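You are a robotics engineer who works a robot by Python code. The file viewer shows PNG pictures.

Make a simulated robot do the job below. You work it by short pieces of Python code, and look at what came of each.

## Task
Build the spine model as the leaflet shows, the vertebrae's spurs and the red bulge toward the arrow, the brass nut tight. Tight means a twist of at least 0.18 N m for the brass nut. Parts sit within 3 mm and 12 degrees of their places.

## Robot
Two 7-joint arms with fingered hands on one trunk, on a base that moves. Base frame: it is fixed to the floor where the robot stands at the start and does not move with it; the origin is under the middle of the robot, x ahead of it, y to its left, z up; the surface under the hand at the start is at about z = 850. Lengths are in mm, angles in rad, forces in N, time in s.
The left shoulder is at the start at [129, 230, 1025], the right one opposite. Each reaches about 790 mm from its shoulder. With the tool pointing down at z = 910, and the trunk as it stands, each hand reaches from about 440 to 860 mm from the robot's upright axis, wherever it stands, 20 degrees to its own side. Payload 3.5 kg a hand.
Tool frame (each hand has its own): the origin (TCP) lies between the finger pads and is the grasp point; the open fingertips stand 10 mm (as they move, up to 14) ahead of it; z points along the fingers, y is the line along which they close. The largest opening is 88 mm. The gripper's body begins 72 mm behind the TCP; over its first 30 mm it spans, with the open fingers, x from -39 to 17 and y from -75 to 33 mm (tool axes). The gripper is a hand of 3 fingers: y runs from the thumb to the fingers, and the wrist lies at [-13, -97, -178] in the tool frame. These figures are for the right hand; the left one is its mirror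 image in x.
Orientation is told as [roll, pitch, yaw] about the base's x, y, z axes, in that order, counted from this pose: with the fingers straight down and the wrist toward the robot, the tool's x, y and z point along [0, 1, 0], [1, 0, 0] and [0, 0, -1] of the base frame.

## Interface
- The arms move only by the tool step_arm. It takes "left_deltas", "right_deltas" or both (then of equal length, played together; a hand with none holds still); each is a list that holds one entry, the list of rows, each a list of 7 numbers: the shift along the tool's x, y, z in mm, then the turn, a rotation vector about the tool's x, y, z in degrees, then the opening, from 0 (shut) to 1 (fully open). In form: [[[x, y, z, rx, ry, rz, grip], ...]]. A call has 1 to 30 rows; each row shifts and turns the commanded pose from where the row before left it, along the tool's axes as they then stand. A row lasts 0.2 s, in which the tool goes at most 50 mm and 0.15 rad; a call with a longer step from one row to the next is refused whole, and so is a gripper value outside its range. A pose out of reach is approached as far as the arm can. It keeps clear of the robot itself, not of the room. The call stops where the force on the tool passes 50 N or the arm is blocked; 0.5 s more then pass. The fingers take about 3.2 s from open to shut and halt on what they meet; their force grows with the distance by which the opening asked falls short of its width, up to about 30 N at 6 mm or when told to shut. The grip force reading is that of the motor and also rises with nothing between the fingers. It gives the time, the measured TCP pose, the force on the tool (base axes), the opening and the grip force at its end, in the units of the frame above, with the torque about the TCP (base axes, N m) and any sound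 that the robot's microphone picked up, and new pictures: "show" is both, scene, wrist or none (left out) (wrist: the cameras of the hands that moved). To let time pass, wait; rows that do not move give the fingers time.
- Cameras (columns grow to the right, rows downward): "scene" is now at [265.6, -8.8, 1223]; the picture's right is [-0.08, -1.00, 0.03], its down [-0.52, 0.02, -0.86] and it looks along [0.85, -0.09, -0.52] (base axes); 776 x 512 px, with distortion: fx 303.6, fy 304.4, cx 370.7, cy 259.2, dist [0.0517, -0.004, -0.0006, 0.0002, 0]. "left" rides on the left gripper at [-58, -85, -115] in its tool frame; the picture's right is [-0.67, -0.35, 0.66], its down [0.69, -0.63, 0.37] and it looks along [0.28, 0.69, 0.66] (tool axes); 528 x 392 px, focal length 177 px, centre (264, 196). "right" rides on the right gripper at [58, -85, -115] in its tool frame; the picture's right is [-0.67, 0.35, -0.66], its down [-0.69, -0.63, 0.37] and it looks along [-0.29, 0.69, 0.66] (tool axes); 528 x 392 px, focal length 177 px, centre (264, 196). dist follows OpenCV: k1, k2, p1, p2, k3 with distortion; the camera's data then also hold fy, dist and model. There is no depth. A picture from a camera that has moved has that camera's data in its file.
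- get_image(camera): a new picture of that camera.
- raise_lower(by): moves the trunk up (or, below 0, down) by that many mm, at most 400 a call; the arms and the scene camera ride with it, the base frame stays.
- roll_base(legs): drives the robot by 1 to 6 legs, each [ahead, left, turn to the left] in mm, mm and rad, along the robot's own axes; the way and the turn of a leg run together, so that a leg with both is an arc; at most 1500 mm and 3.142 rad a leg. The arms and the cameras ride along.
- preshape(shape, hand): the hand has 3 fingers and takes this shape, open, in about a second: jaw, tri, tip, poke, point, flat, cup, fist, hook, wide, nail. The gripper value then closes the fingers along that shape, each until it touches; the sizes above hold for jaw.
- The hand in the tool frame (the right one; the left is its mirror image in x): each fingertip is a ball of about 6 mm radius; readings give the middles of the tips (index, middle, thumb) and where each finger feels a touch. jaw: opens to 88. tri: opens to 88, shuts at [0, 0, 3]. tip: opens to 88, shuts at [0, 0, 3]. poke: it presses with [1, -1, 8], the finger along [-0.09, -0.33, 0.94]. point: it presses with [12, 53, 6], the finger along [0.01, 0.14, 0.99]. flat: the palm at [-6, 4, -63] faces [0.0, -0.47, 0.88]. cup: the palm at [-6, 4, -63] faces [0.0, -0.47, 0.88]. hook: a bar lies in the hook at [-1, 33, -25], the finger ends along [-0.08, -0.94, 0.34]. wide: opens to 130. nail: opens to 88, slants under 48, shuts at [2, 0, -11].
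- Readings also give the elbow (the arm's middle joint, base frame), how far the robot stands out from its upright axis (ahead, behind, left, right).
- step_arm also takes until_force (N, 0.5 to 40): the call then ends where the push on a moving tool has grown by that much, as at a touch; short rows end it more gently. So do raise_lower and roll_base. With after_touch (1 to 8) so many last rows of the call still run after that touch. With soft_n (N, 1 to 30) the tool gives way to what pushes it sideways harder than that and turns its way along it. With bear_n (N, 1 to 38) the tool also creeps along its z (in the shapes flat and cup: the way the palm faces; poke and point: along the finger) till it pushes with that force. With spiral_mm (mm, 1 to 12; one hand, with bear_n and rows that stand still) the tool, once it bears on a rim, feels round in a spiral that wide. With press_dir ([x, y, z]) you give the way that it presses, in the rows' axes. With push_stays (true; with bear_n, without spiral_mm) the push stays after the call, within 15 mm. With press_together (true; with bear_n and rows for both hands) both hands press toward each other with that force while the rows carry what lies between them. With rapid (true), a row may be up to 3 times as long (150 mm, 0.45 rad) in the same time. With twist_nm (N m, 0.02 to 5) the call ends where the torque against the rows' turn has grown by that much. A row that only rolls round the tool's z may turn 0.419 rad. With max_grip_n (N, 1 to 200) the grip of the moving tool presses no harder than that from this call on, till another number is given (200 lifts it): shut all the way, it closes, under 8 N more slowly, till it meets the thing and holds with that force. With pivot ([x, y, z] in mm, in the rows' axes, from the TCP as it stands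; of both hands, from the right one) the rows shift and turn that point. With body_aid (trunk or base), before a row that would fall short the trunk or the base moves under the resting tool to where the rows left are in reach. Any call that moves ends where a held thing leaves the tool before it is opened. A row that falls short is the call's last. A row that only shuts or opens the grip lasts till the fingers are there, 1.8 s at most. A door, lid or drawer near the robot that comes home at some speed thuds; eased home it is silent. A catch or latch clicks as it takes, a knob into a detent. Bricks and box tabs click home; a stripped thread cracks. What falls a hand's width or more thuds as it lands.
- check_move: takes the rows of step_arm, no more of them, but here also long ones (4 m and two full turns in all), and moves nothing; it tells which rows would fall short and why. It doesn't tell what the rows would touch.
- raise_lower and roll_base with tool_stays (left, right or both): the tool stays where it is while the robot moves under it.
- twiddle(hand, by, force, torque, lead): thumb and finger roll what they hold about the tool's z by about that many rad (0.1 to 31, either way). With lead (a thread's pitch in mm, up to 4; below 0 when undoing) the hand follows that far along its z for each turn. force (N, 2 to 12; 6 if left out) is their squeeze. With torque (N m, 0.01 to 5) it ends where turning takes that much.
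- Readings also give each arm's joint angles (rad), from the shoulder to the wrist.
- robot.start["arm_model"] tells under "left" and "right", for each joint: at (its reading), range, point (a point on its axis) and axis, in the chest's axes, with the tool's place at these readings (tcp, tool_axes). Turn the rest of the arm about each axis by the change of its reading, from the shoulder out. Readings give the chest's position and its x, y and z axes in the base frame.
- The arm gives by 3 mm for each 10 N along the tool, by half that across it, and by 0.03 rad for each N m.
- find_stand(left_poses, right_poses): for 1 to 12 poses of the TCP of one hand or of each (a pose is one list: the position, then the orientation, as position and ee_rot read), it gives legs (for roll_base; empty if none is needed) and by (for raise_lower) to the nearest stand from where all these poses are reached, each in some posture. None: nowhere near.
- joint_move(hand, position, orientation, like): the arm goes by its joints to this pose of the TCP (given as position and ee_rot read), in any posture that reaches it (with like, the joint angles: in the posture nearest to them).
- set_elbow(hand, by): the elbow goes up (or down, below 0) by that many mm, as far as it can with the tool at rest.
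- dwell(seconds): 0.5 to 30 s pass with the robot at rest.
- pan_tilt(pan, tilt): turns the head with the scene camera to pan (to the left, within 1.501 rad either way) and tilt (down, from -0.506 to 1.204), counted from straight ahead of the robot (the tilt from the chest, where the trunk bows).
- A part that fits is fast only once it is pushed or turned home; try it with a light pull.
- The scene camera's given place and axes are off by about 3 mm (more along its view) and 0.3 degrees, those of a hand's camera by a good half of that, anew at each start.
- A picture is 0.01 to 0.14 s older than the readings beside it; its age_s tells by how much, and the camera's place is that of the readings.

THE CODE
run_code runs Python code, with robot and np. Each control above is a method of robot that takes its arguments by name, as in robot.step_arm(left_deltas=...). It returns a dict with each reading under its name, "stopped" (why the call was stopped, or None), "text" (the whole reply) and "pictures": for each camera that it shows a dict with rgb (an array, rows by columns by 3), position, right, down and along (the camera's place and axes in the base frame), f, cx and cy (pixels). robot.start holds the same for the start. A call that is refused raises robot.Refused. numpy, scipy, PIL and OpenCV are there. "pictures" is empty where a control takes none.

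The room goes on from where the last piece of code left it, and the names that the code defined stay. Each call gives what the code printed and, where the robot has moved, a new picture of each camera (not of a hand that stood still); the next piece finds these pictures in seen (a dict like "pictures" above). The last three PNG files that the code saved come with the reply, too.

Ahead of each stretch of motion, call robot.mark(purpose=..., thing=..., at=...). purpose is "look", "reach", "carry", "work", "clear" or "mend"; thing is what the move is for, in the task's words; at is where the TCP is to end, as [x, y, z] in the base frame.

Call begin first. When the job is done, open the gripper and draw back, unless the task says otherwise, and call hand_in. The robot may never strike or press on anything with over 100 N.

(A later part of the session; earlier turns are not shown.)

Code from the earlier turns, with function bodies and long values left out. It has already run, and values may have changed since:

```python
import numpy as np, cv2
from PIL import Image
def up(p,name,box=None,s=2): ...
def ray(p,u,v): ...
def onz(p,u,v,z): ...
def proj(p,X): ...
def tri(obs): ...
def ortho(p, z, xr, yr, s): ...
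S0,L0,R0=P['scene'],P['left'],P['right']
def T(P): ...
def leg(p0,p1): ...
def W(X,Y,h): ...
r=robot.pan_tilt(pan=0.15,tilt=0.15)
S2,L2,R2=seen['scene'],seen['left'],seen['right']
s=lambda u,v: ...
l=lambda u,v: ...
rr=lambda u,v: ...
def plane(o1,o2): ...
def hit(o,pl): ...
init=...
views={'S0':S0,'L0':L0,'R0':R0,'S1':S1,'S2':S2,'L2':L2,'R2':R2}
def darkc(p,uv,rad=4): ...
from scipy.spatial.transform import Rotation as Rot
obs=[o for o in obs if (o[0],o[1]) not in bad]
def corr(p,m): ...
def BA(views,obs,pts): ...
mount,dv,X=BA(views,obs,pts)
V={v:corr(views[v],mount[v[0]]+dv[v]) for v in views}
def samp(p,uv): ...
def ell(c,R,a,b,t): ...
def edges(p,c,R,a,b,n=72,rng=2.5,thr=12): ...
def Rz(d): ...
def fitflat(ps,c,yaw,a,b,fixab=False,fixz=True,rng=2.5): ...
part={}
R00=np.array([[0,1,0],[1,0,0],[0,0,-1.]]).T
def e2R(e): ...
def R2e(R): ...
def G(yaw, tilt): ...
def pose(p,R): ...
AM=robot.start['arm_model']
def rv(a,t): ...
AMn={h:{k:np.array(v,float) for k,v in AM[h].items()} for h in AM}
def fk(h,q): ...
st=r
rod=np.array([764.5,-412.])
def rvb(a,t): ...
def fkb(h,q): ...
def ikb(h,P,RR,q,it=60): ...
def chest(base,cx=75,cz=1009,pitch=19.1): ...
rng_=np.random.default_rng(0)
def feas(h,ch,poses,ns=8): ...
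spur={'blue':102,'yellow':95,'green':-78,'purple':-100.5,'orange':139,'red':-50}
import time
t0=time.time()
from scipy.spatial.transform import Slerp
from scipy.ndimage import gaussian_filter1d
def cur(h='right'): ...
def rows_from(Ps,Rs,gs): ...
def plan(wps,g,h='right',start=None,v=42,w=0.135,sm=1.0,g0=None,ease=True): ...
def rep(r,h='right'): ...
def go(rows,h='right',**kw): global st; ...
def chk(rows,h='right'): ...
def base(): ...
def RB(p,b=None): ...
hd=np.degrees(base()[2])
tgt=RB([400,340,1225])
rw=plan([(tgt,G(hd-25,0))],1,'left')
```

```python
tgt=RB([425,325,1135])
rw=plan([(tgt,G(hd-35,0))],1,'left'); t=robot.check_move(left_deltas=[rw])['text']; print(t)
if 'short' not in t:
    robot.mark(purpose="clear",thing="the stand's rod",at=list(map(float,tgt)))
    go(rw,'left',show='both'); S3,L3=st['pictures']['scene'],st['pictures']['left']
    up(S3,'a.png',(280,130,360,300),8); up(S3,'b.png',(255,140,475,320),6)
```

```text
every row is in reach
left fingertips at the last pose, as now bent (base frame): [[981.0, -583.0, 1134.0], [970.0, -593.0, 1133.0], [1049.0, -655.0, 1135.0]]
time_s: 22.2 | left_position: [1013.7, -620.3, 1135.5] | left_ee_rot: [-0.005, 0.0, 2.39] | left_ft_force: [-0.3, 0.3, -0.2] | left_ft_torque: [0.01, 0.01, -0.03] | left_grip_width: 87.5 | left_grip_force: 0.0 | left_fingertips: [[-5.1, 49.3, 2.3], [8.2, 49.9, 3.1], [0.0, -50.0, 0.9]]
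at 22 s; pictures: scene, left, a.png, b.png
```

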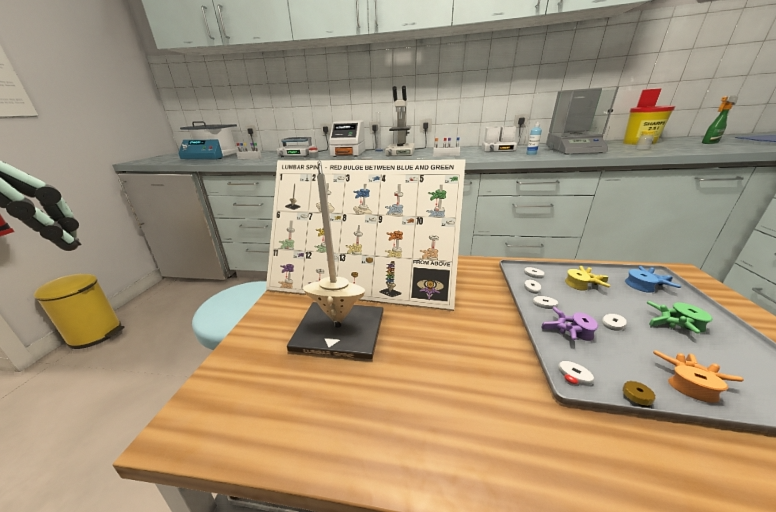

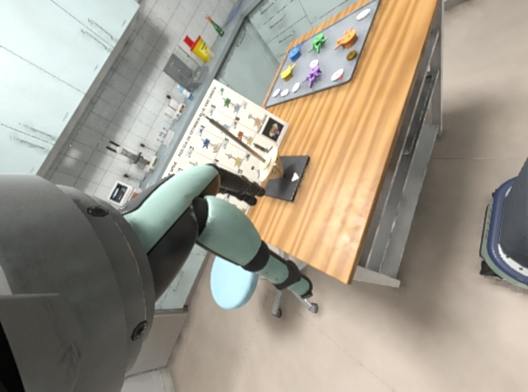

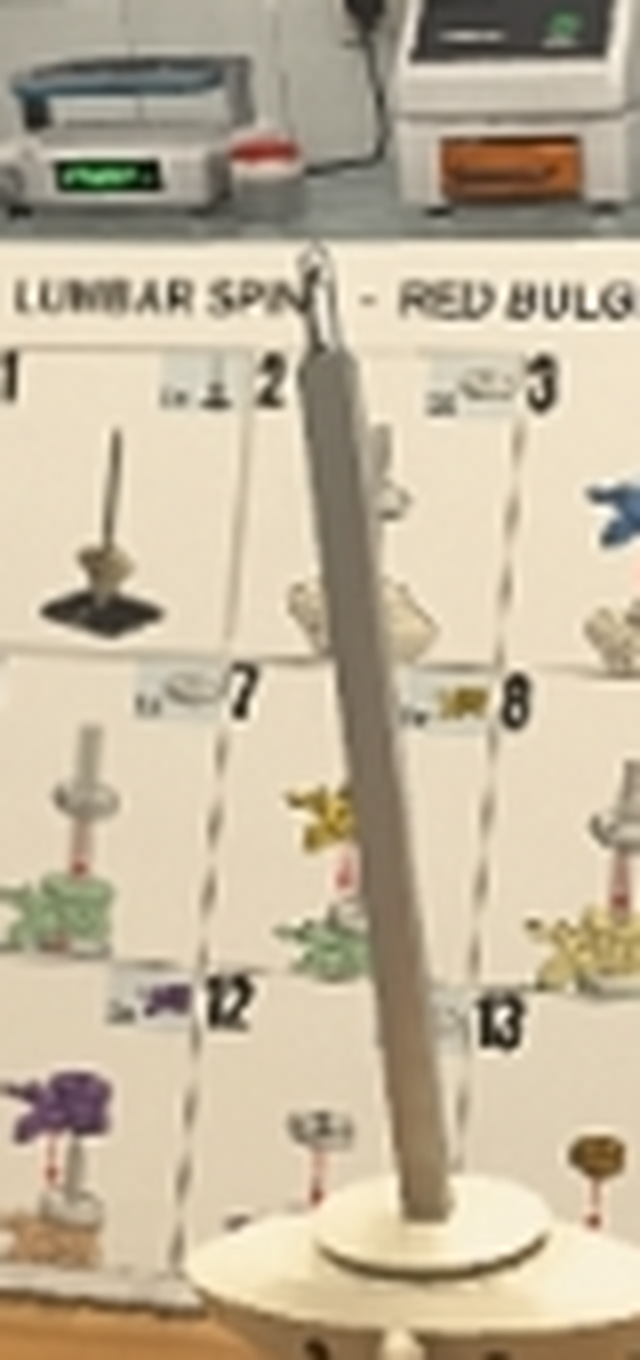

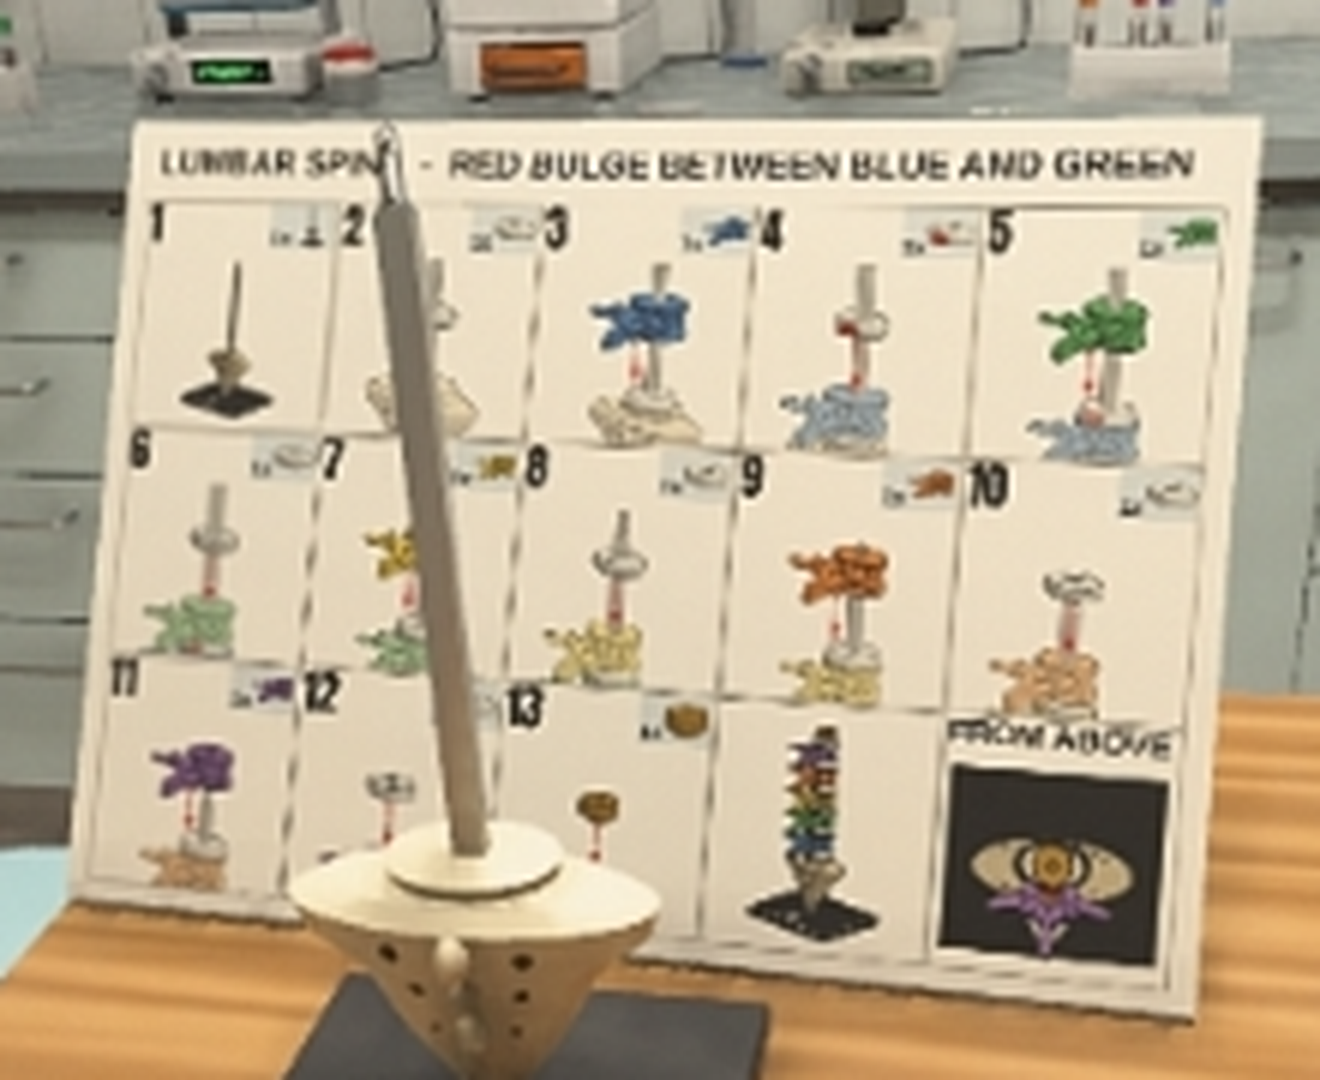

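```python
def C(p,c): return corr(p,mount[c])
def onrod(p,u,v):
    d=ray(p,u,v); o=np.array(p['position']); t=((rod-o[:2])@d[:2])/(d[:2]@d[:2]); return o+t*d
s3=C(S3,'S'); l3=C(L3,'L')
print('tip',onrod(s3,280+315/8-.5,130+243/8-.5),'shoulder',onrod(s3,280+327/8-.5,130+352/8-.5),onrod(s3,280+329/8-.5,130+375/8-.5),'foot',onrod(s3,280+426/8-.5,130+1215/8-.5))
up(L3,'a.png',(330,100,528,330),5); up(L3,'b.png',(180,80,330,220),8)
print('leg foot',T(onz(l3,399,287,0)),'corner',T(onz(l3,348,284,850)))
for z in (50,150,250): print(z,T(onz(l3,484,228,z)),T(onz(l3,480,274,z)),T(onz(l3,485,206,z)))
```

```text
tip [ 764.33 -410.97 1154.45] shoulder [ 764.37 -411.22 1135.77] [ 764.39 -411.37 1131.73] foot [ 764.56 -412.33  954.16]
leg foot [ 597.79 -939.7 ] corner [ 619.46 -945.89]
50 [ 820.17 -550.18] [ 838.35 -750.12] [ 808.24 -447.51]
150 [ 813.43 -578.94] [ 830.1  -762.26] [ 802.5  -484.81]
250 [ 806.69 -607.7 ] [ 821.85 -774.4 ] [ 796.75 -522.11]
at 22 s; pictures: a.png, b.png
```

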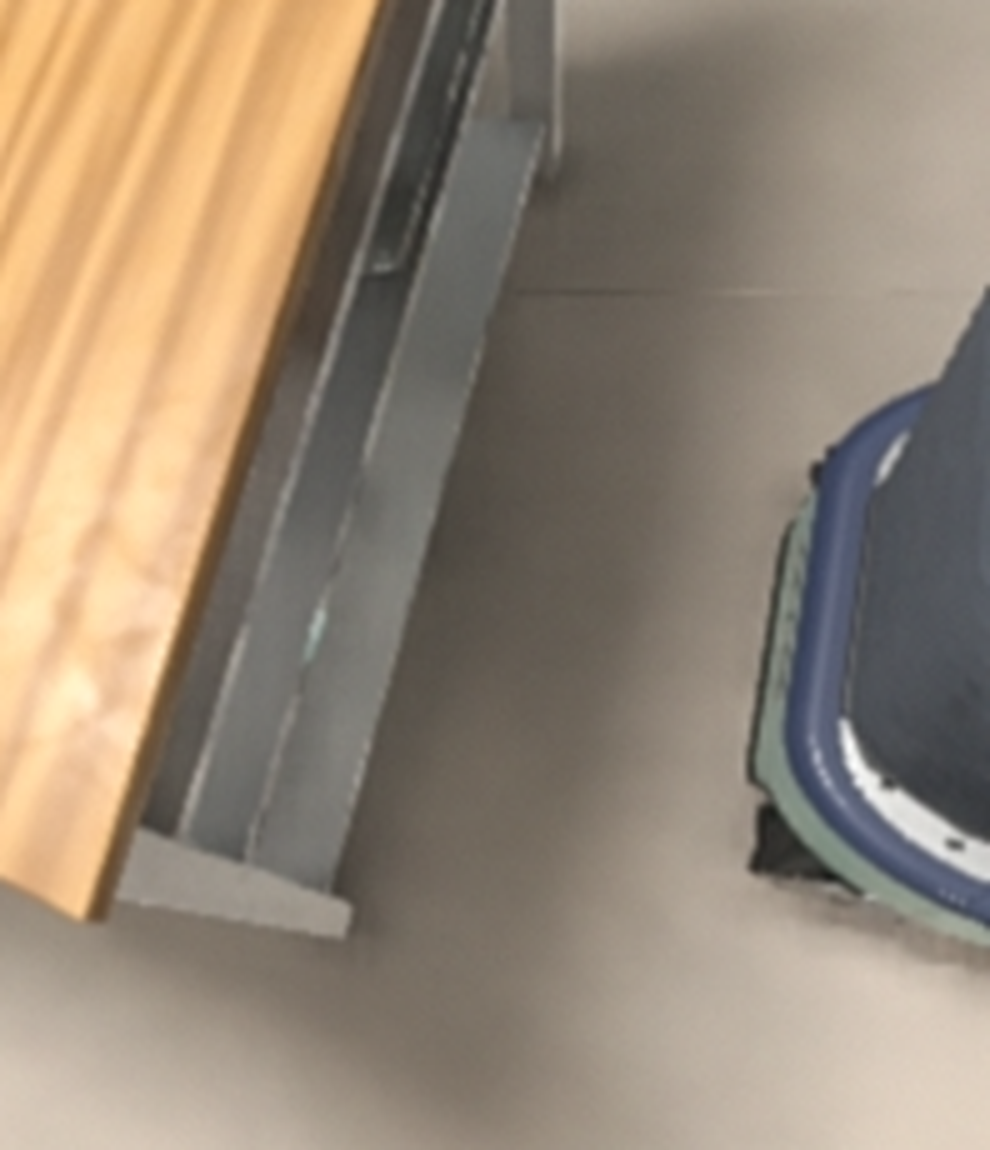

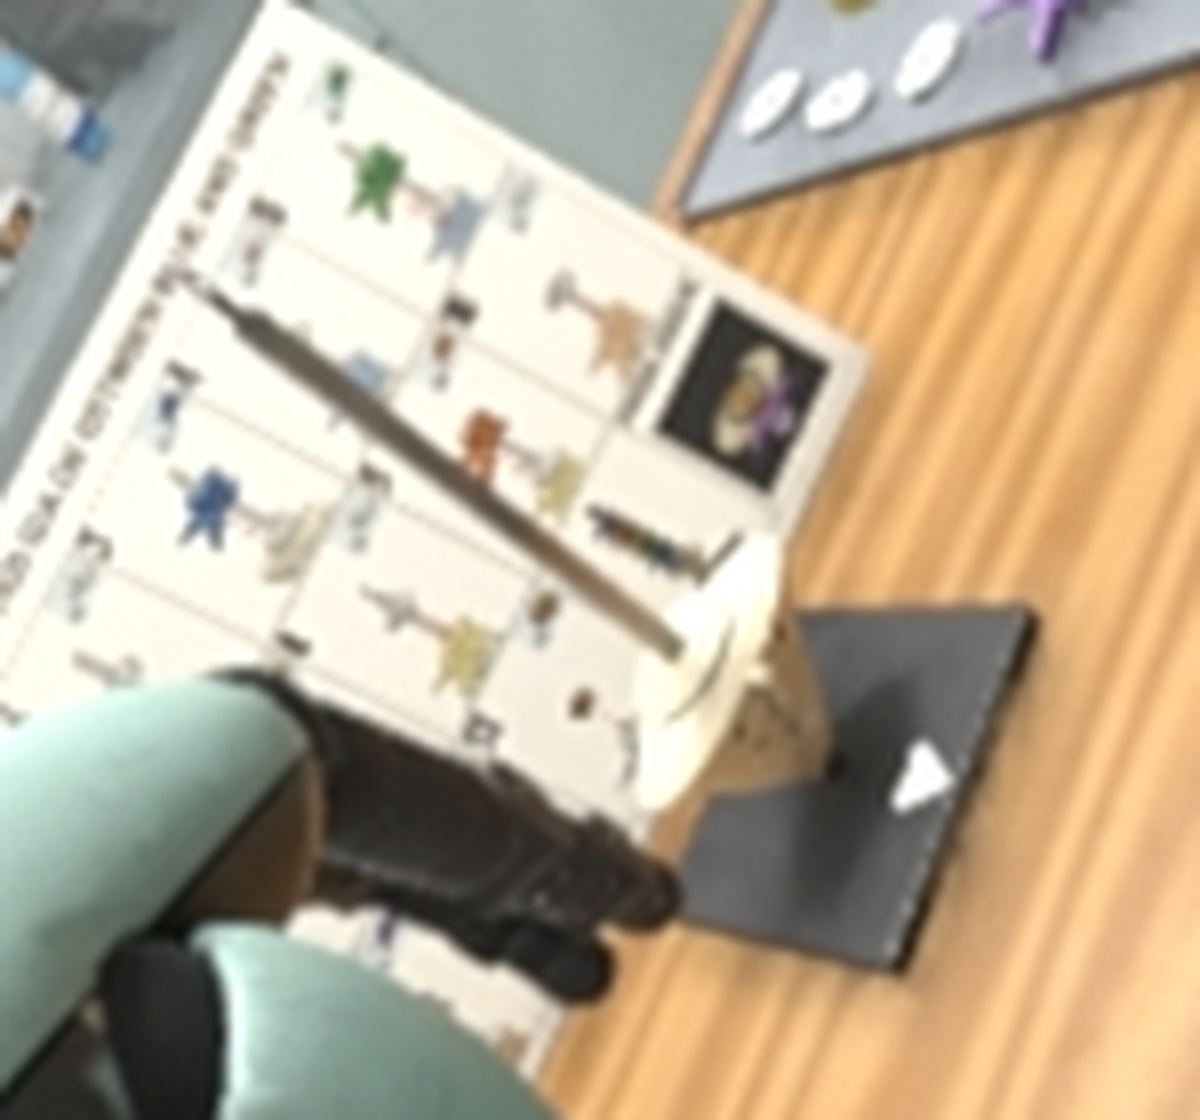

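```python
b1=W(880,-620,np.pi+0.012)
robot.mark(purpose="reach",thing="the first white disc",at=list(map(float,RB([412,-217,1210],b1))))
st=robot.roll_base(legs=[leg(base(),b1)]); print(T(base()),base())
st=robot.preshape(shape='tip',hand='right'); print(st['text'])
```

```text
[ 882.23 -620.88] (1308.2, -394.1, 2.961)
time_s: 25.2
left_position: [832.6, -636.9, 1137.3]
left_ee_rot: [0.0, -0.002, 2.351]
left_ft_force: [0.0, -0.6, 0.5]
left_ft_torque: [0.03, -0.01, -0.01]
left_grip_width: 87.5
left_grip_force: 0.0
left_shape: jaw
left_fingertips: [[-5.1, 49.3, 2.3], [8.2, 49.9, 3.1], [0.0, -50.0, 0.9]]
left_joint angles: [1.981, 1.881, -0.77, 1.834, 2.787, -1.972, 0.731]
left_elbow: [1046.0, -869.6, 1126.4]
right_position: [941.8, -107.0, 1210.8]
right_ee_rot: [-0.001, 0.003, 2.961]
right_ft_force: [0.5, -1.1, 0.5]
right_ft_torque: [-0.01, 0.0, -0.01]
right_grip_width: 88.1
right_grip_force: 0.1
right_shape: tip
right_fingertips: [[0.3, 49.8, 1.7], [-7.9, -3.4, -38.3], [-0.1, -50.3, 0.7]]
right_joint angles: [2.855, 1.473, -1.417, 1.815, -2.073, 2.323, -3.011]
right_elbow: [1167.5, 84.7, 1220.3]
trunk travel left (down, up): [-100.0, 355.0]
robot x, y, heading: [1308.4, -394.0, 2.961]
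stands out: [487.0, 253.0, 581.0, 507.0]
chest position: [1239.8, -381.8, 1007.9]
chest axes: [[-0.9296, 0.1704, -0.3269], [-0.1801, -0.9836, -0.0005], [-0.3217, 0.0584, 0.9451]]
head pan, tilt: [0.152, 0.15]
at 25 s; pictures: scene, right, left
```

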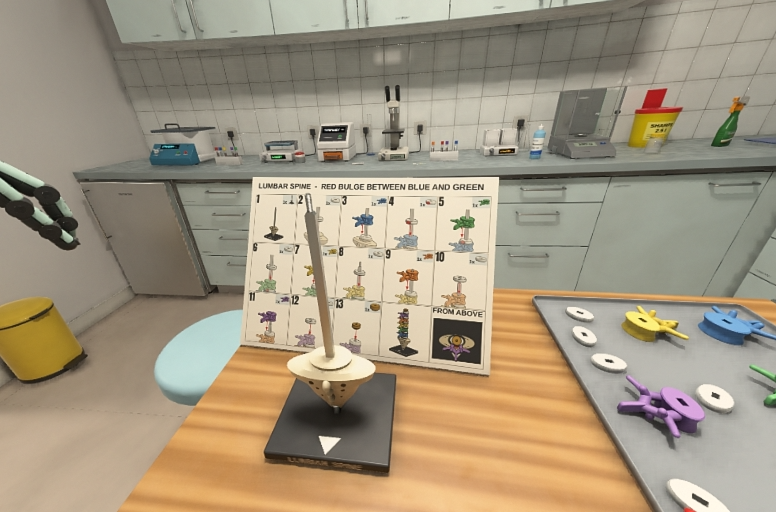

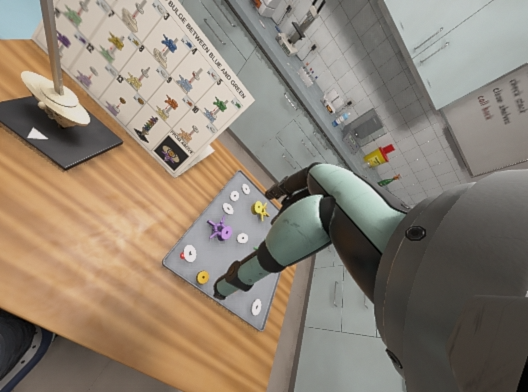

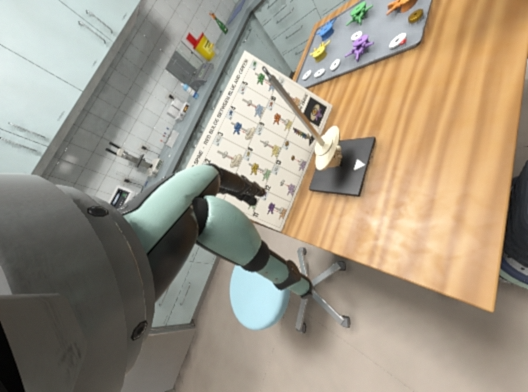

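```python
S4,L4,R4=seen['scene'],seen['left'],seen['right']
views.update(S3=S3,L3=L3,S4=S4,L4=L4,R4=R4)
def addobs(vn,keys):
    p=C(views[vn],vn[0])
    for k in keys:
        uv=proj(p,X[k]); d=darkc(p,uv,2)
        if d and d[1]>35 and d[2]<90 and np.linalg.norm(d[0]-uv)<1.8: obs.append((vn,k,d[0]))
for vn in ('S3','L3','S4','L4','R4'): addobs(vn,init)
# sacrum's top plate and base outline
t=[]
for vn in ('S4','L4','R4'):
    p=C(views[vn],vn[0]); t.append(ortho(p,863.5,(670,860),(-515,-315),2.4))
Image.fromarray(np.hstack(t)).save('a.png')
def rodview(p,z0=1100,z1=1170,hw=14,s=10,c=None):
    c=rod if c is None else c
    d=np.r_[c-np.array(p['position'])[:2],0]; d/=np.linalg.norm(d); rt=np.array([d[1],-d[0],0])
    zs=np.arange(z1,z0,-1/s); us=np.arange(-hw,hw,1/s); Z,U=np.meshgrid(zs,us,indexing='ij')
    uv=proj(p,np.r_[c,0]+U[...,None]*rt+Z[...,None]*np.array([0,0,1.])).astype(np.float32)
    im=cv2.remap(p['rgb'],uv[...,0],uv[...,1],cv2.INTER_CUBIC)
    im[::6,int(hw*s)]=(255,0,0)
    for z in range(int(z0)//10*10+10,int(z1),10): cv2.putText(im,'_%d'%z,(0,int((z1-z)*s)),0,.4,(0,0,255))
    return im
Image.fromarray(np.hstack([rodview(C(S4,'S')),rodview(C(L4,'L')),rodview(C(S4,'S'),940,1010),rodview(C(L4,'L'),940,1010),rodview(C(R4,'R'),940,1010)])).save('b.png')
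up(S4,'c.png',(235,170,505,385),5)
def longrows(wps,g=0.5,start=None):
    p0,R0_=start or cur(); return rows_from([p0]+[np.array(w[0],float) for w in wps],[R0_]+[w[1] for w in wps],[g]*(len(wps)+1))
Z=np.array([0,0,1.])
for k in ('dA','dB','dC','dD','dE'):
    yw=(part[k][3]+90-110)%180+110
    R=G(yw,27); Rp=G(169.5,27)
    print(k,yw); chk(longrows([(X[k]+60*Z,R),(X[k],R),(X[k]+100*Z,R),([*rod,1180],Rp),([*rod,960],Rp)]))
```

```text
dA 129.05137349139744
every row is in reach
right fingertips at the last pose, as now bent (base frame): [[716.0, -404.0, 961.0], [772.0, -389.0, 993.0], [814.0, -422.0, 961.0]]
dB 260.558569386993
right hand would fall short: row 1, 2, 3, 4 (row 1: joint 1, 7 at its end (1 is at the shoulder); short by 375.0 mm and 1.466 rad; another posture of the arm reaches the last pose; with body_aid the robot looks for a place from which the rows are in reach)
right fingertips at the last pose, as now bent (base frame): [[716.0, -404.0, 961.0], [772.0, -388.0, 993.0], [814.0, -422.0, 961.0]]
dC 164.0826809992823
every row is in reach
right fingertips at the last pose, as now bent (base frame): [[716.0, -404.0, 961.0], [772.0, -388.0, 993.0], [814.0, -422.0, 961.0]]
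dD 219.1126531453303
right hand would fall short: row 1, 2, 3, 4 (row 1: joint 1, 7 at its end (1 is at the shoulder); short by 300.0 mm and 0.768 rad; another posture of the arm reaches the last pose; with body_aid the robot looks for a place from which the rows are in reach)
right fingertips at the last pose, as now bent (base frame): [[716.0, -404.0, 961.0], [772.0, -389.0, 993.0], [814.0, -422.0, 961.0]]
dE 266.67051732008235
right hand would fall short: row 1, 2, 3, 4 (row 1: joint 1, 7 at its end (1 is at the shoulder); short by 392.0 mm and 1.641 rad; another posture of the arm reaches the last pose; with body_aid the robot looks for a place from which the rows are in reach)
right fingertips at the last pose, as now bent (base frame): [[717.0, -404.0, 961.0], [772.0, -388.0, 993.0], [814.0, -422.0, 961.0]]
at 25 s; pictures: scene, a.png, b.png, c.png
```

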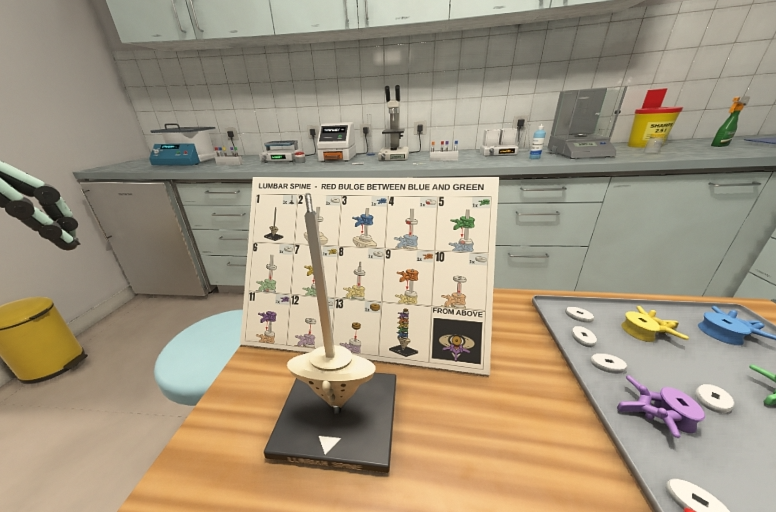

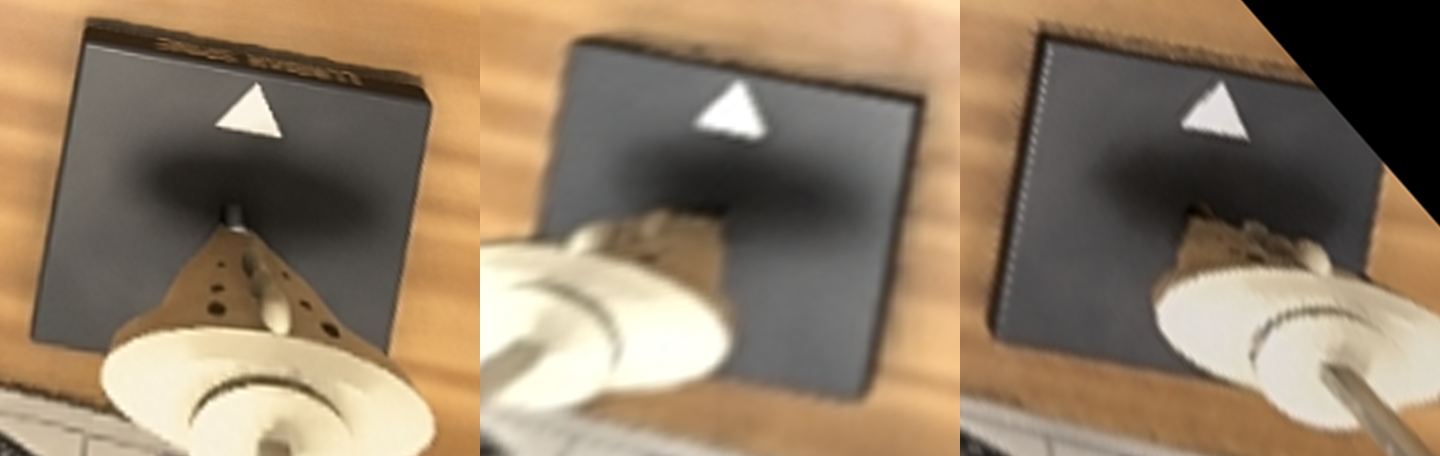

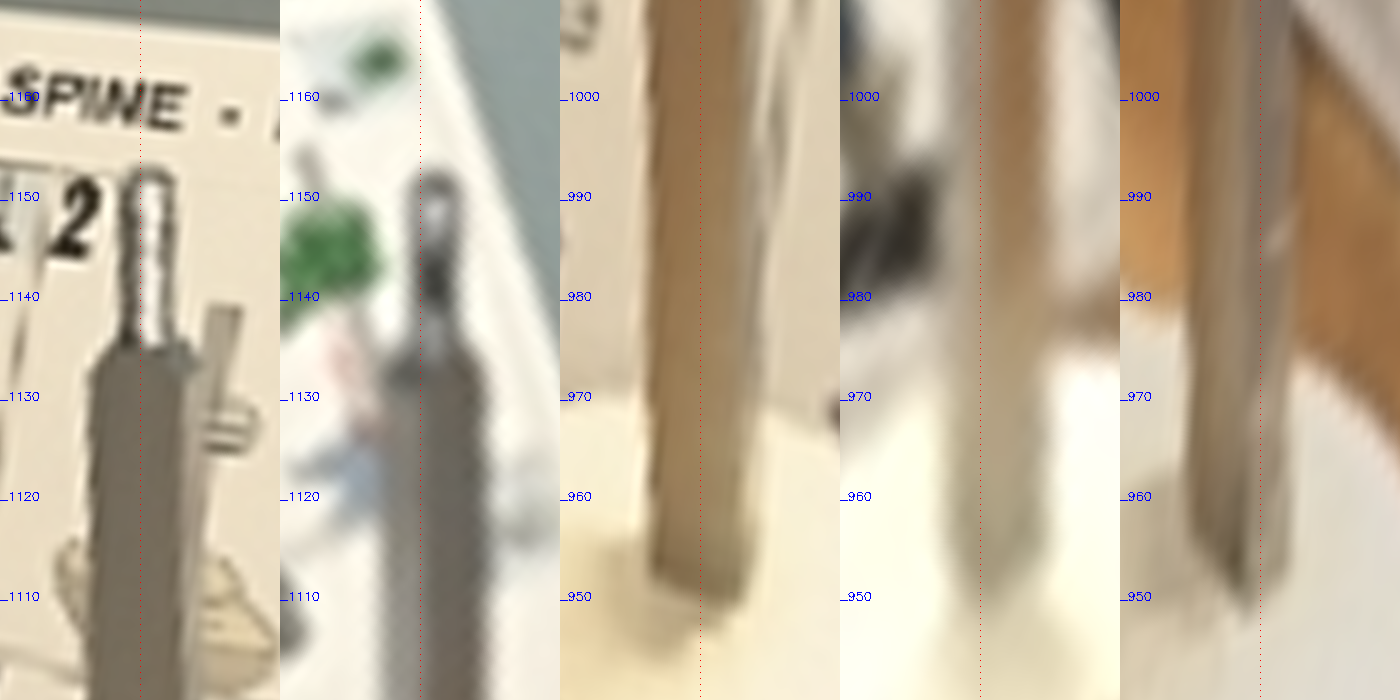

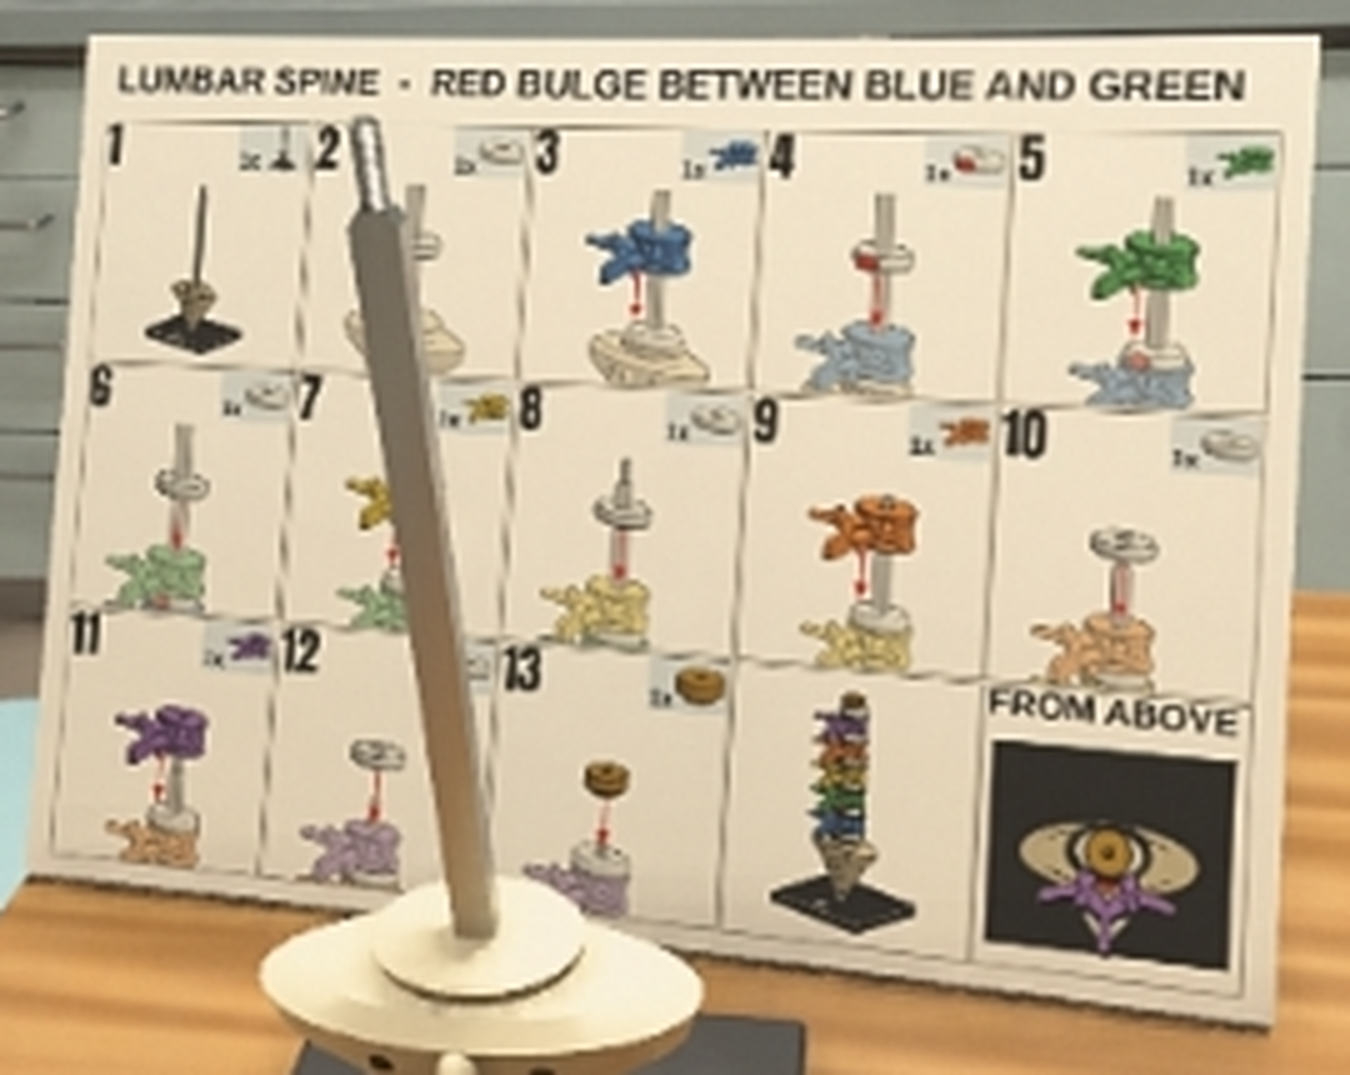

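```python
k='dA'; Rg=G(129,27); tipc=np.array([0,0,2.5])
pg=np.r_[X[k][:2],858]-Rg@tipc
rw=plan([(pg+70*Z+[30,-10,0],Rg),(pg+25*Z,Rg)],0.52); print(len(rw))
robot.mark(purpose="reach",thing="the first white disc",at=list(map(float,pg)))
go(rw,show='both'); print(st['right_joint angles'],st['chest position'])
def toolcam(p,h='right'):
    P_,R_=cur(h); return R_.T@(np.array(p['position'])-P_),R_.T@np.stack([p['right'],p['down'],p['along']],1)
def draw(p,name,cen,curves=(),dots=(),hw=45,s=10):
    c=proj(p,cen); M=np.array([[s,0,s*(hw-c[0])],[0,s,s*(hw-c[1])]]); im=cv2.warpAffine(p['rgb'],M,(2*hw*s,2*hw*s),flags=cv2.INTER_CUBIC)
    for cu in curves:
        for u in (proj(p,cu)-c+hw)*s: cv2.circle(im,tuple(np.round(u).astype(int)),1,(255,0,0),-1)
    for d in dots: cv2.circle(im,tuple(np.round((proj(p,d)-c+hw)*s).astype(int)),3,(0,255,255),-1)
    if name: Image.fromarray(im).save(name)
    return im
def tips(): P_,R_=cur(); return P_+np.array(st['right_fingertips'])@R_.T
def ball(p,c,r=6):
    d=c-p['position']; d/=np.linalg.norm(d); a=np.cross(d,[.1,.2,1]); a/=np.linalg.norm(a); return ell(c,np.stack([a,np.cross(d,a)],1),r,r,tt_)
tt_=np.arange(48)*np.pi/24
R5,S5=st['pictures']['right'],st['pictures']['scene']; p=C(R5,'R')
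d=darkc(p,proj(p,X[k])); print(d,onz(p,*d[0],860),X[k]); print(fitflat([p],X[k],39,21,15.2))
draw(p,'a.png',(X[k]+cur()[0])/2,[ell(X[k],Rz(39),21,15.2,tt_)]+[ball(p,t) for t in tips()],[X[k]],hw=60,s=8)
q=C(S5,'S'); draw(q,'b.png',cur()[0],[ell(X[k],Rz(39),21,15.2,tt_)]+[ball(q,t) for t in tips()]+[X[k]+np.outer(np.arange(0,200,4),Z)],[X[k]],hw=80,s=6)
```

```text
13
time_s: 28.9 | right_position: [598.3, 25.3, 890.7] | right_ee_rot: [0.471, 0.003, 2.254] | right_ft_force: [-0.3, -0.2, -0.6] | right_ft_torque: [0.0, -0.03, -0.02] | right_grip_width: 44.7 | right_grip_force: 0.0 | right_fingertips: [[0.0, 29.2, 2.7], [-7.3, -3.0, -39.3], [-0.1, -28.7, 2.1]]
[1.824, 1.126, -1.412, 1.243, -2.271, 1.112, -1.864] [1238.4, -382.2, 1009.4]
(array([243.97, 241.41]), np.float64(152.0), np.int64(49)) [595.39  22.72 860.  ] [595.54  24.8  860.03]
(array([596.42,  22.71, 860.03,  39.56,  20.99,  15.05]), 48, np.float64(0.127904046784386))
at 29 s; pictures: scene, right, a.png, b.png
```

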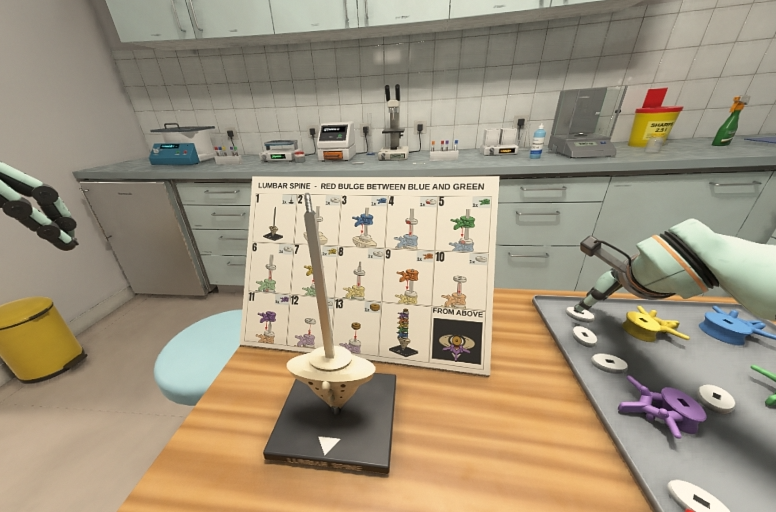

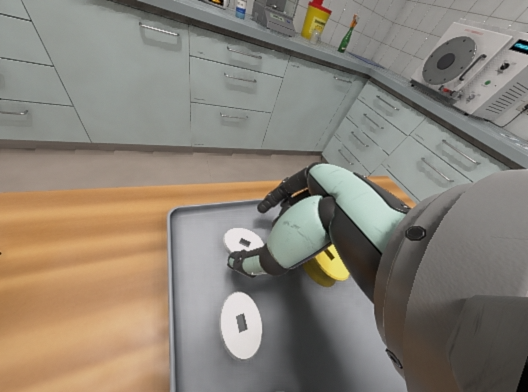

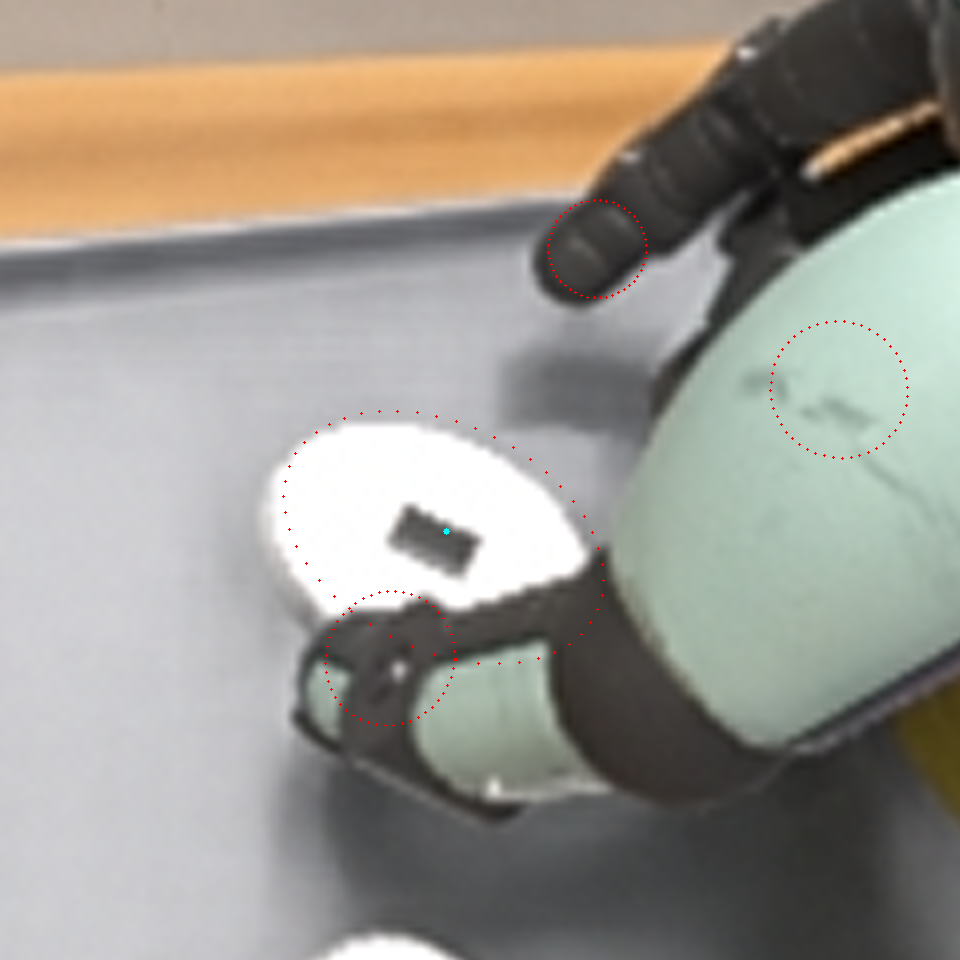

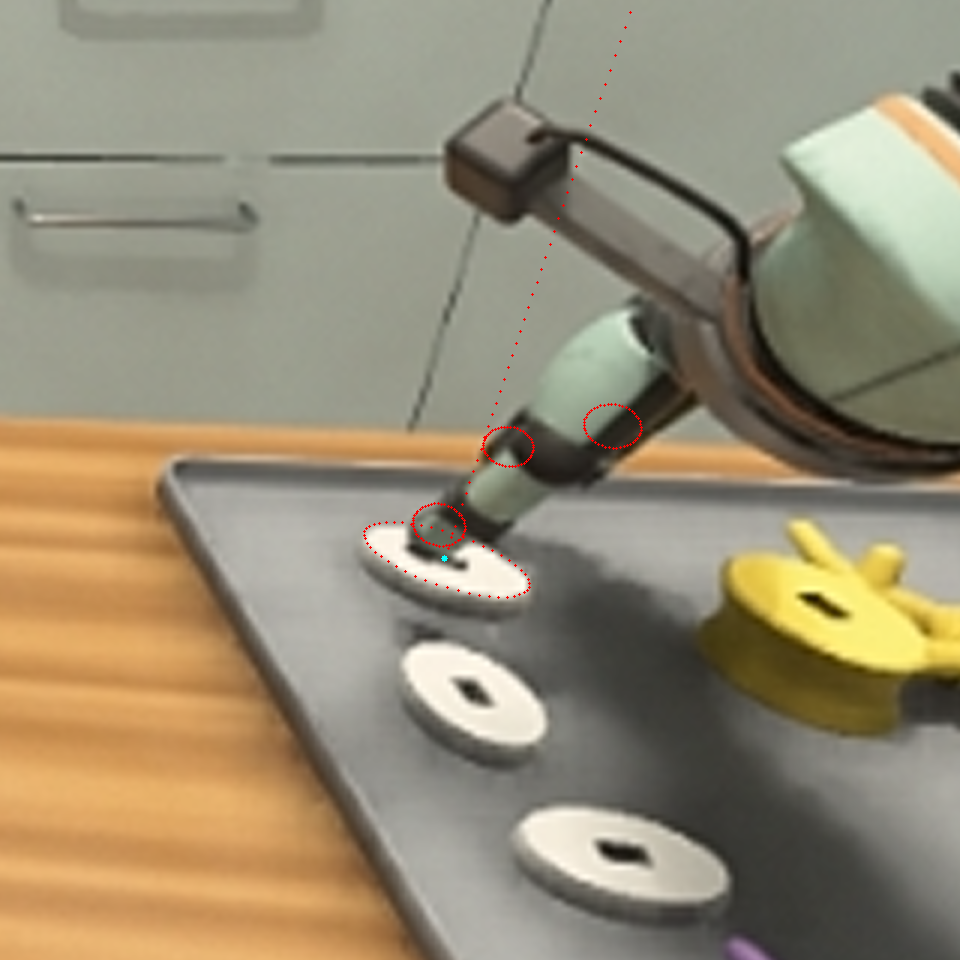

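```python
o=robot.get_image(camera='right'); print(o['text']); print(pg+25*Z)
print(R5['position'],seen['right']['position'],o['pictures']['right']['position'])
print(toolcam(R5))
```

```text
taken
[596.42  25.51 885.23]
[ 652.   -39.7 1018.4] [ 652.   -39.7 1018.4] [ 652.   -39.7 1018.4]
(array([  57.29,  -84.69, -113.85]), array([[-0.67, -0.69, -0.28],
       [ 0.35, -0.63,  0.69],
       [-0.66,  0.37,  0.66]]))
at 29 s; pictures: none, as the robot has not moved
```

```python
views.update(R5=R5,S5=S5); addobs('S5',['dB','dC','dD','purple','yellow','blue'])
def holec(p,c,yaw,R=None):
    # centroid of the dark hole, on the plane of the top face
    R=Rz(yaw) if R is None else R; c=np.array(c,float)
    for it in range(3):
        a,b=np.meshgrid(np.arange(-9,9.01,.15),np.arange(-6.5,6.51,.15)); Pw=c+a[...,None]*R[:,0]+b[...,None]*R[:,1]
        g=samp(p,proj(p,Pw)).max(-1); hi=np.percentile(g,80); lo=np.percentile(g,3); w=np.clip((hi-g)/(hi-lo)*2.5-.75,0,1)
        n,lab=cv2.connectedComponents((w>0).astype(np.uint8)); sc=[(w*(lab==i)*np.exp(-(a*a+b*b)/18)).sum() for i in range(1,n)]; w=w*(lab==1+int(np.argmax(sc)))
        ma,mb=(w*a).sum()/w.sum(),(w*b).sum()/w.sum(); c=c+ma*R[:,0]+mb*R[:,1]
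    cov=np.cov(np.stack([a.ravel(),b.ravel()]),aweights=w.ravel())
    return c,np.degrees(.5*np.arctan2(2*cov[0,1],cov[0,0]-cov[1,1])),np.sqrt(12*np.diag(cov))
for k in ('dA','dB'):
    h=holec(p,X[k],part[k][3]); print(k,h); obs.append(('R5',k,proj(p,h[0])))
def rodobs(vn,u,z):
    p=C(views[vn],vn[0]); d=np.r_[rod-np.array(p['position'])[:2],0]; d/=np.linalg.norm(d); return proj(p,np.r_[rod,z]+u*np.array([d[1],-d[0],0]))
X['tip']=np.r_[rod,1151]
obs+= [('S4','tip',rodobs('S4',.8,1150.8)),('L4','tip',rodobs('L4',1.4,1150.4)),('S3','tip',np.array([280+316/8-.5,130+258/8-.5]))]
obs+= [('S4','foot',rodobs('S4',.2,953.5)),('L4','foot',rodobs('L4',1.7,954.5)),('R4','foot',rodobs('R4',-1.9,953.7))]
mount,dv,X=BA(views,obs,X); print(mount)
for k in dv: print(k,dv[k])
for k in X: print(k,X[k])
p=C(R5,'R'); k='dA'; print(holec(p,X[k],39))
draw(p,'a.png',(X[k]+cur()[0])/2,[ell(X[k],Rz(39),21,15.2,tt_)]+[ball(p,t) for t in tips()],[X[k]],hw=60,s=8);
```

```text
dA (array([596.2 ,  22.92, 860.03]), np.float64(2.6411480369048363), array([9.95, 5.75]))
dB (array([653.35,  -6.85, 860.15]), np.float64(-0.019590500831639795), array([10.32,  6.25]))
rms 0.4511995739448855
{'S': array([ 0.57,  1.99,  5.37,  0.15,  0.24, -0.12]), 'L': array([ 0.29, -0.39, -1.49, -0.09,  0.08, -0.06]), 'R': array([ 1.53,  0.78, -0.17,  0.01,  0.07,  0.04])}
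S0 [-0.09 -0.04  0.02  0.   -0.03 -0.01]
L0 [-0.21 -0.44  0.36  0.02 -0.06 -0.04]
R0 [-0.15  0.29 -0.57  0.   -0.06 -0.02]
S1 [ 0.31  0.08 -0.31 -0.01  0.1   0.  ]
S2 [-0.09  0.   -0.05 -0.   -0.02 -0.01]
L2 [ 0.49  0.27 -0.38  0.    0.09  0.04]
R2 [-0.12 -0.26  0.09  0.03  0.    0.01]
S3 [ 0.08  0.16  0.31  0.   -0.01 -0.02]
L3 [ 0.16  0.2   0.1  -0.05  0.02  0.03]
S4 [-0.13 -0.11 -0.15  0.01  0.02  0.02]
L4 [-0.32 -0.14 -0.16  0.01 -0.02 -0.04]
R4 [ 0.48  0.29  0.02 -0.04  0.05  0.  ]
R5 [ 0.03 -0.21  0.29  0.01  0.01  0.01]
S5 [-0.01 -0.03  0.24  0.   -0.    0.02]
blue [656.42 205.59 877.52]
yellow [643.84  89.   877.57]
green [774.08 191.82 877.38]
purple [792.24  11.27 877.47]
orange [908.78  81.37 877.54]
nut [920.17   3.23 866.09]
red [882.26 -51.91 860.24]
dA [596.06  24.22 860.43]
dB [652.63  -5.43 860.56]
dC [710.38  -8.2  860.51]
dD [772.77  76.69 860.38]
dE [934.86 190.62 860.54]
foot [ 765.43 -410.7   955.02]
FR [ 842.58 -349.4   863.8 ]
BR [ 718.58 -326.66  863.37]
TR [ 573.54 -149.68 1111.66]
tip [ 764.75 -410.43 1150.87]
(array([596.25,  23.9 , 860.43]), np.float64(2.7156748154999786), array([9.88, 5.7 ]))
at 29 s; pictures: a.png
```

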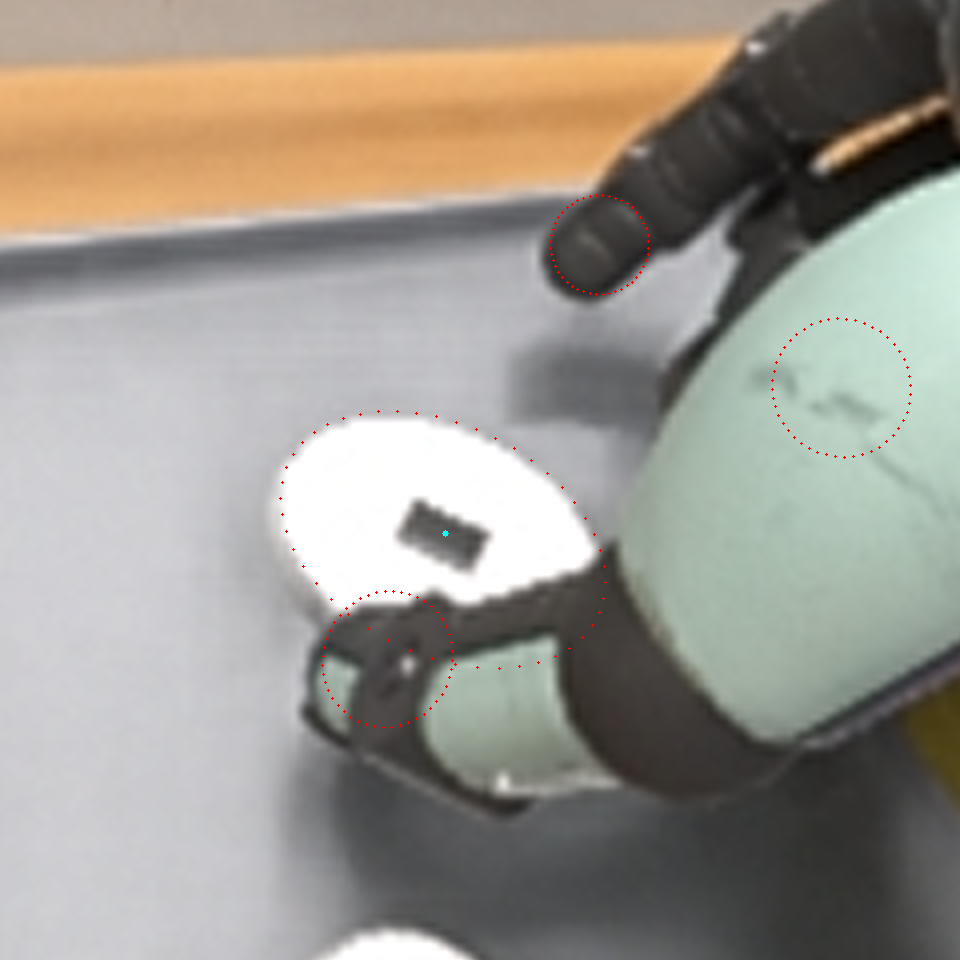

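```python
rod=np.array([765.0,-410.5])
TC=[]
def logtc(r,p):
    P_,R_=np.array(r['right_position']),e2R(r['right_ee_rot']); TC.append((R_.T@(np.array(p['position'])-P_),R_.T@np.stack([p['right'],p['down'],p['along']],1)))
logtc(robot.start,R0); logtc(r,R2); logtc({'right_position':[941.8,-107.0,1210.8],'right_ee_rot':[-0.001,0.003,2.961]},R4); logtc(st,R5)
def go(rows,h='right',**kw):
    global st,PR,PS
    kw.setdefault('show','both')
    st=robot.step_arm(**{h+'_deltas':[rows]},**kw); rep(st,h)
    if 'right' in st['pictures']: logtc(st,st['pictures']['right']); PR=C(st['pictures']['right'],'R')
    if 'scene' in st['pictures']: PS=C(st['pictures']['scene'],'S')
    return st
def line(p,R,g,step,start=None):
    return plan([(p,R)],g,v=step,start=start,ease=False)
Rg=G(130,27); pg=np.r_[596.2,24.0,857]-Rg@tipc
rw=line(pg+6*Z,Rg,.52,5)+line(pg,Rg,.52,1,start=(pg+6*Z,Rg))
go(rw,until_force=2.5); print(pg,tips())
for a,b in TC: print(a,np.degrees((Rot.from_matrix(b)*Rot.from_matrix(TC[0][1]).inv()).as_rotvec()))
print(holec(PR,X[k],39))
draw(PR,'a.png',cur()[0],[ell(X[k],Rz(39),21,15.2,tt_)]+[ball(PR,t) for t in tips()],[X[k]]);
```

```text
time_s: 30.9 | right_position: [594.4, 26.2, 864.3] | right_ee_rot: [0.476, 0.0, 2.262] | right_ft_force: [0.4, 0.6, 0.7] | right_ft_torque: [0.01, -0.01, -0.01] | right_grip_width: 44.7 | right_grip_force: 0.1 | right_fingertips: [[0.0, 29.2, 2.7], [-7.3, -3.0, -39.3], [-0.1, -28.7, 2.1]] | stopped in row 7 (right hand): the force on the tool changed by as much as was asked; the commanded pose now lies on the row's line, as far along as the tool got
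[597.07  24.73 859.23] [[574.83  47.91 861.9 ]
 [615.19  39.5  895.89]
 [612.02   3.53 862.39]]
[  59.5   -84.67 -114.87] [0. 0. 0.]
[  56.49  -84.21 -116.99] [ 0.23 -0.08  0.01]
[  58.26  -84.8  -115.1 ] [ 0.03  0.11 -0.13]
[  57.29  -84.69 -113.85] [ 0.13 -0.03 -0.16]
[  58.13  -84.1  -115.84] [ 0.1   0.09 -0.04]
(array([595.47,  25.46, 860.43]), np.float64(0.3193838706580753), array([10.1 ,  5.85]))
at 31 s; pictures: scene, right, a.png
```

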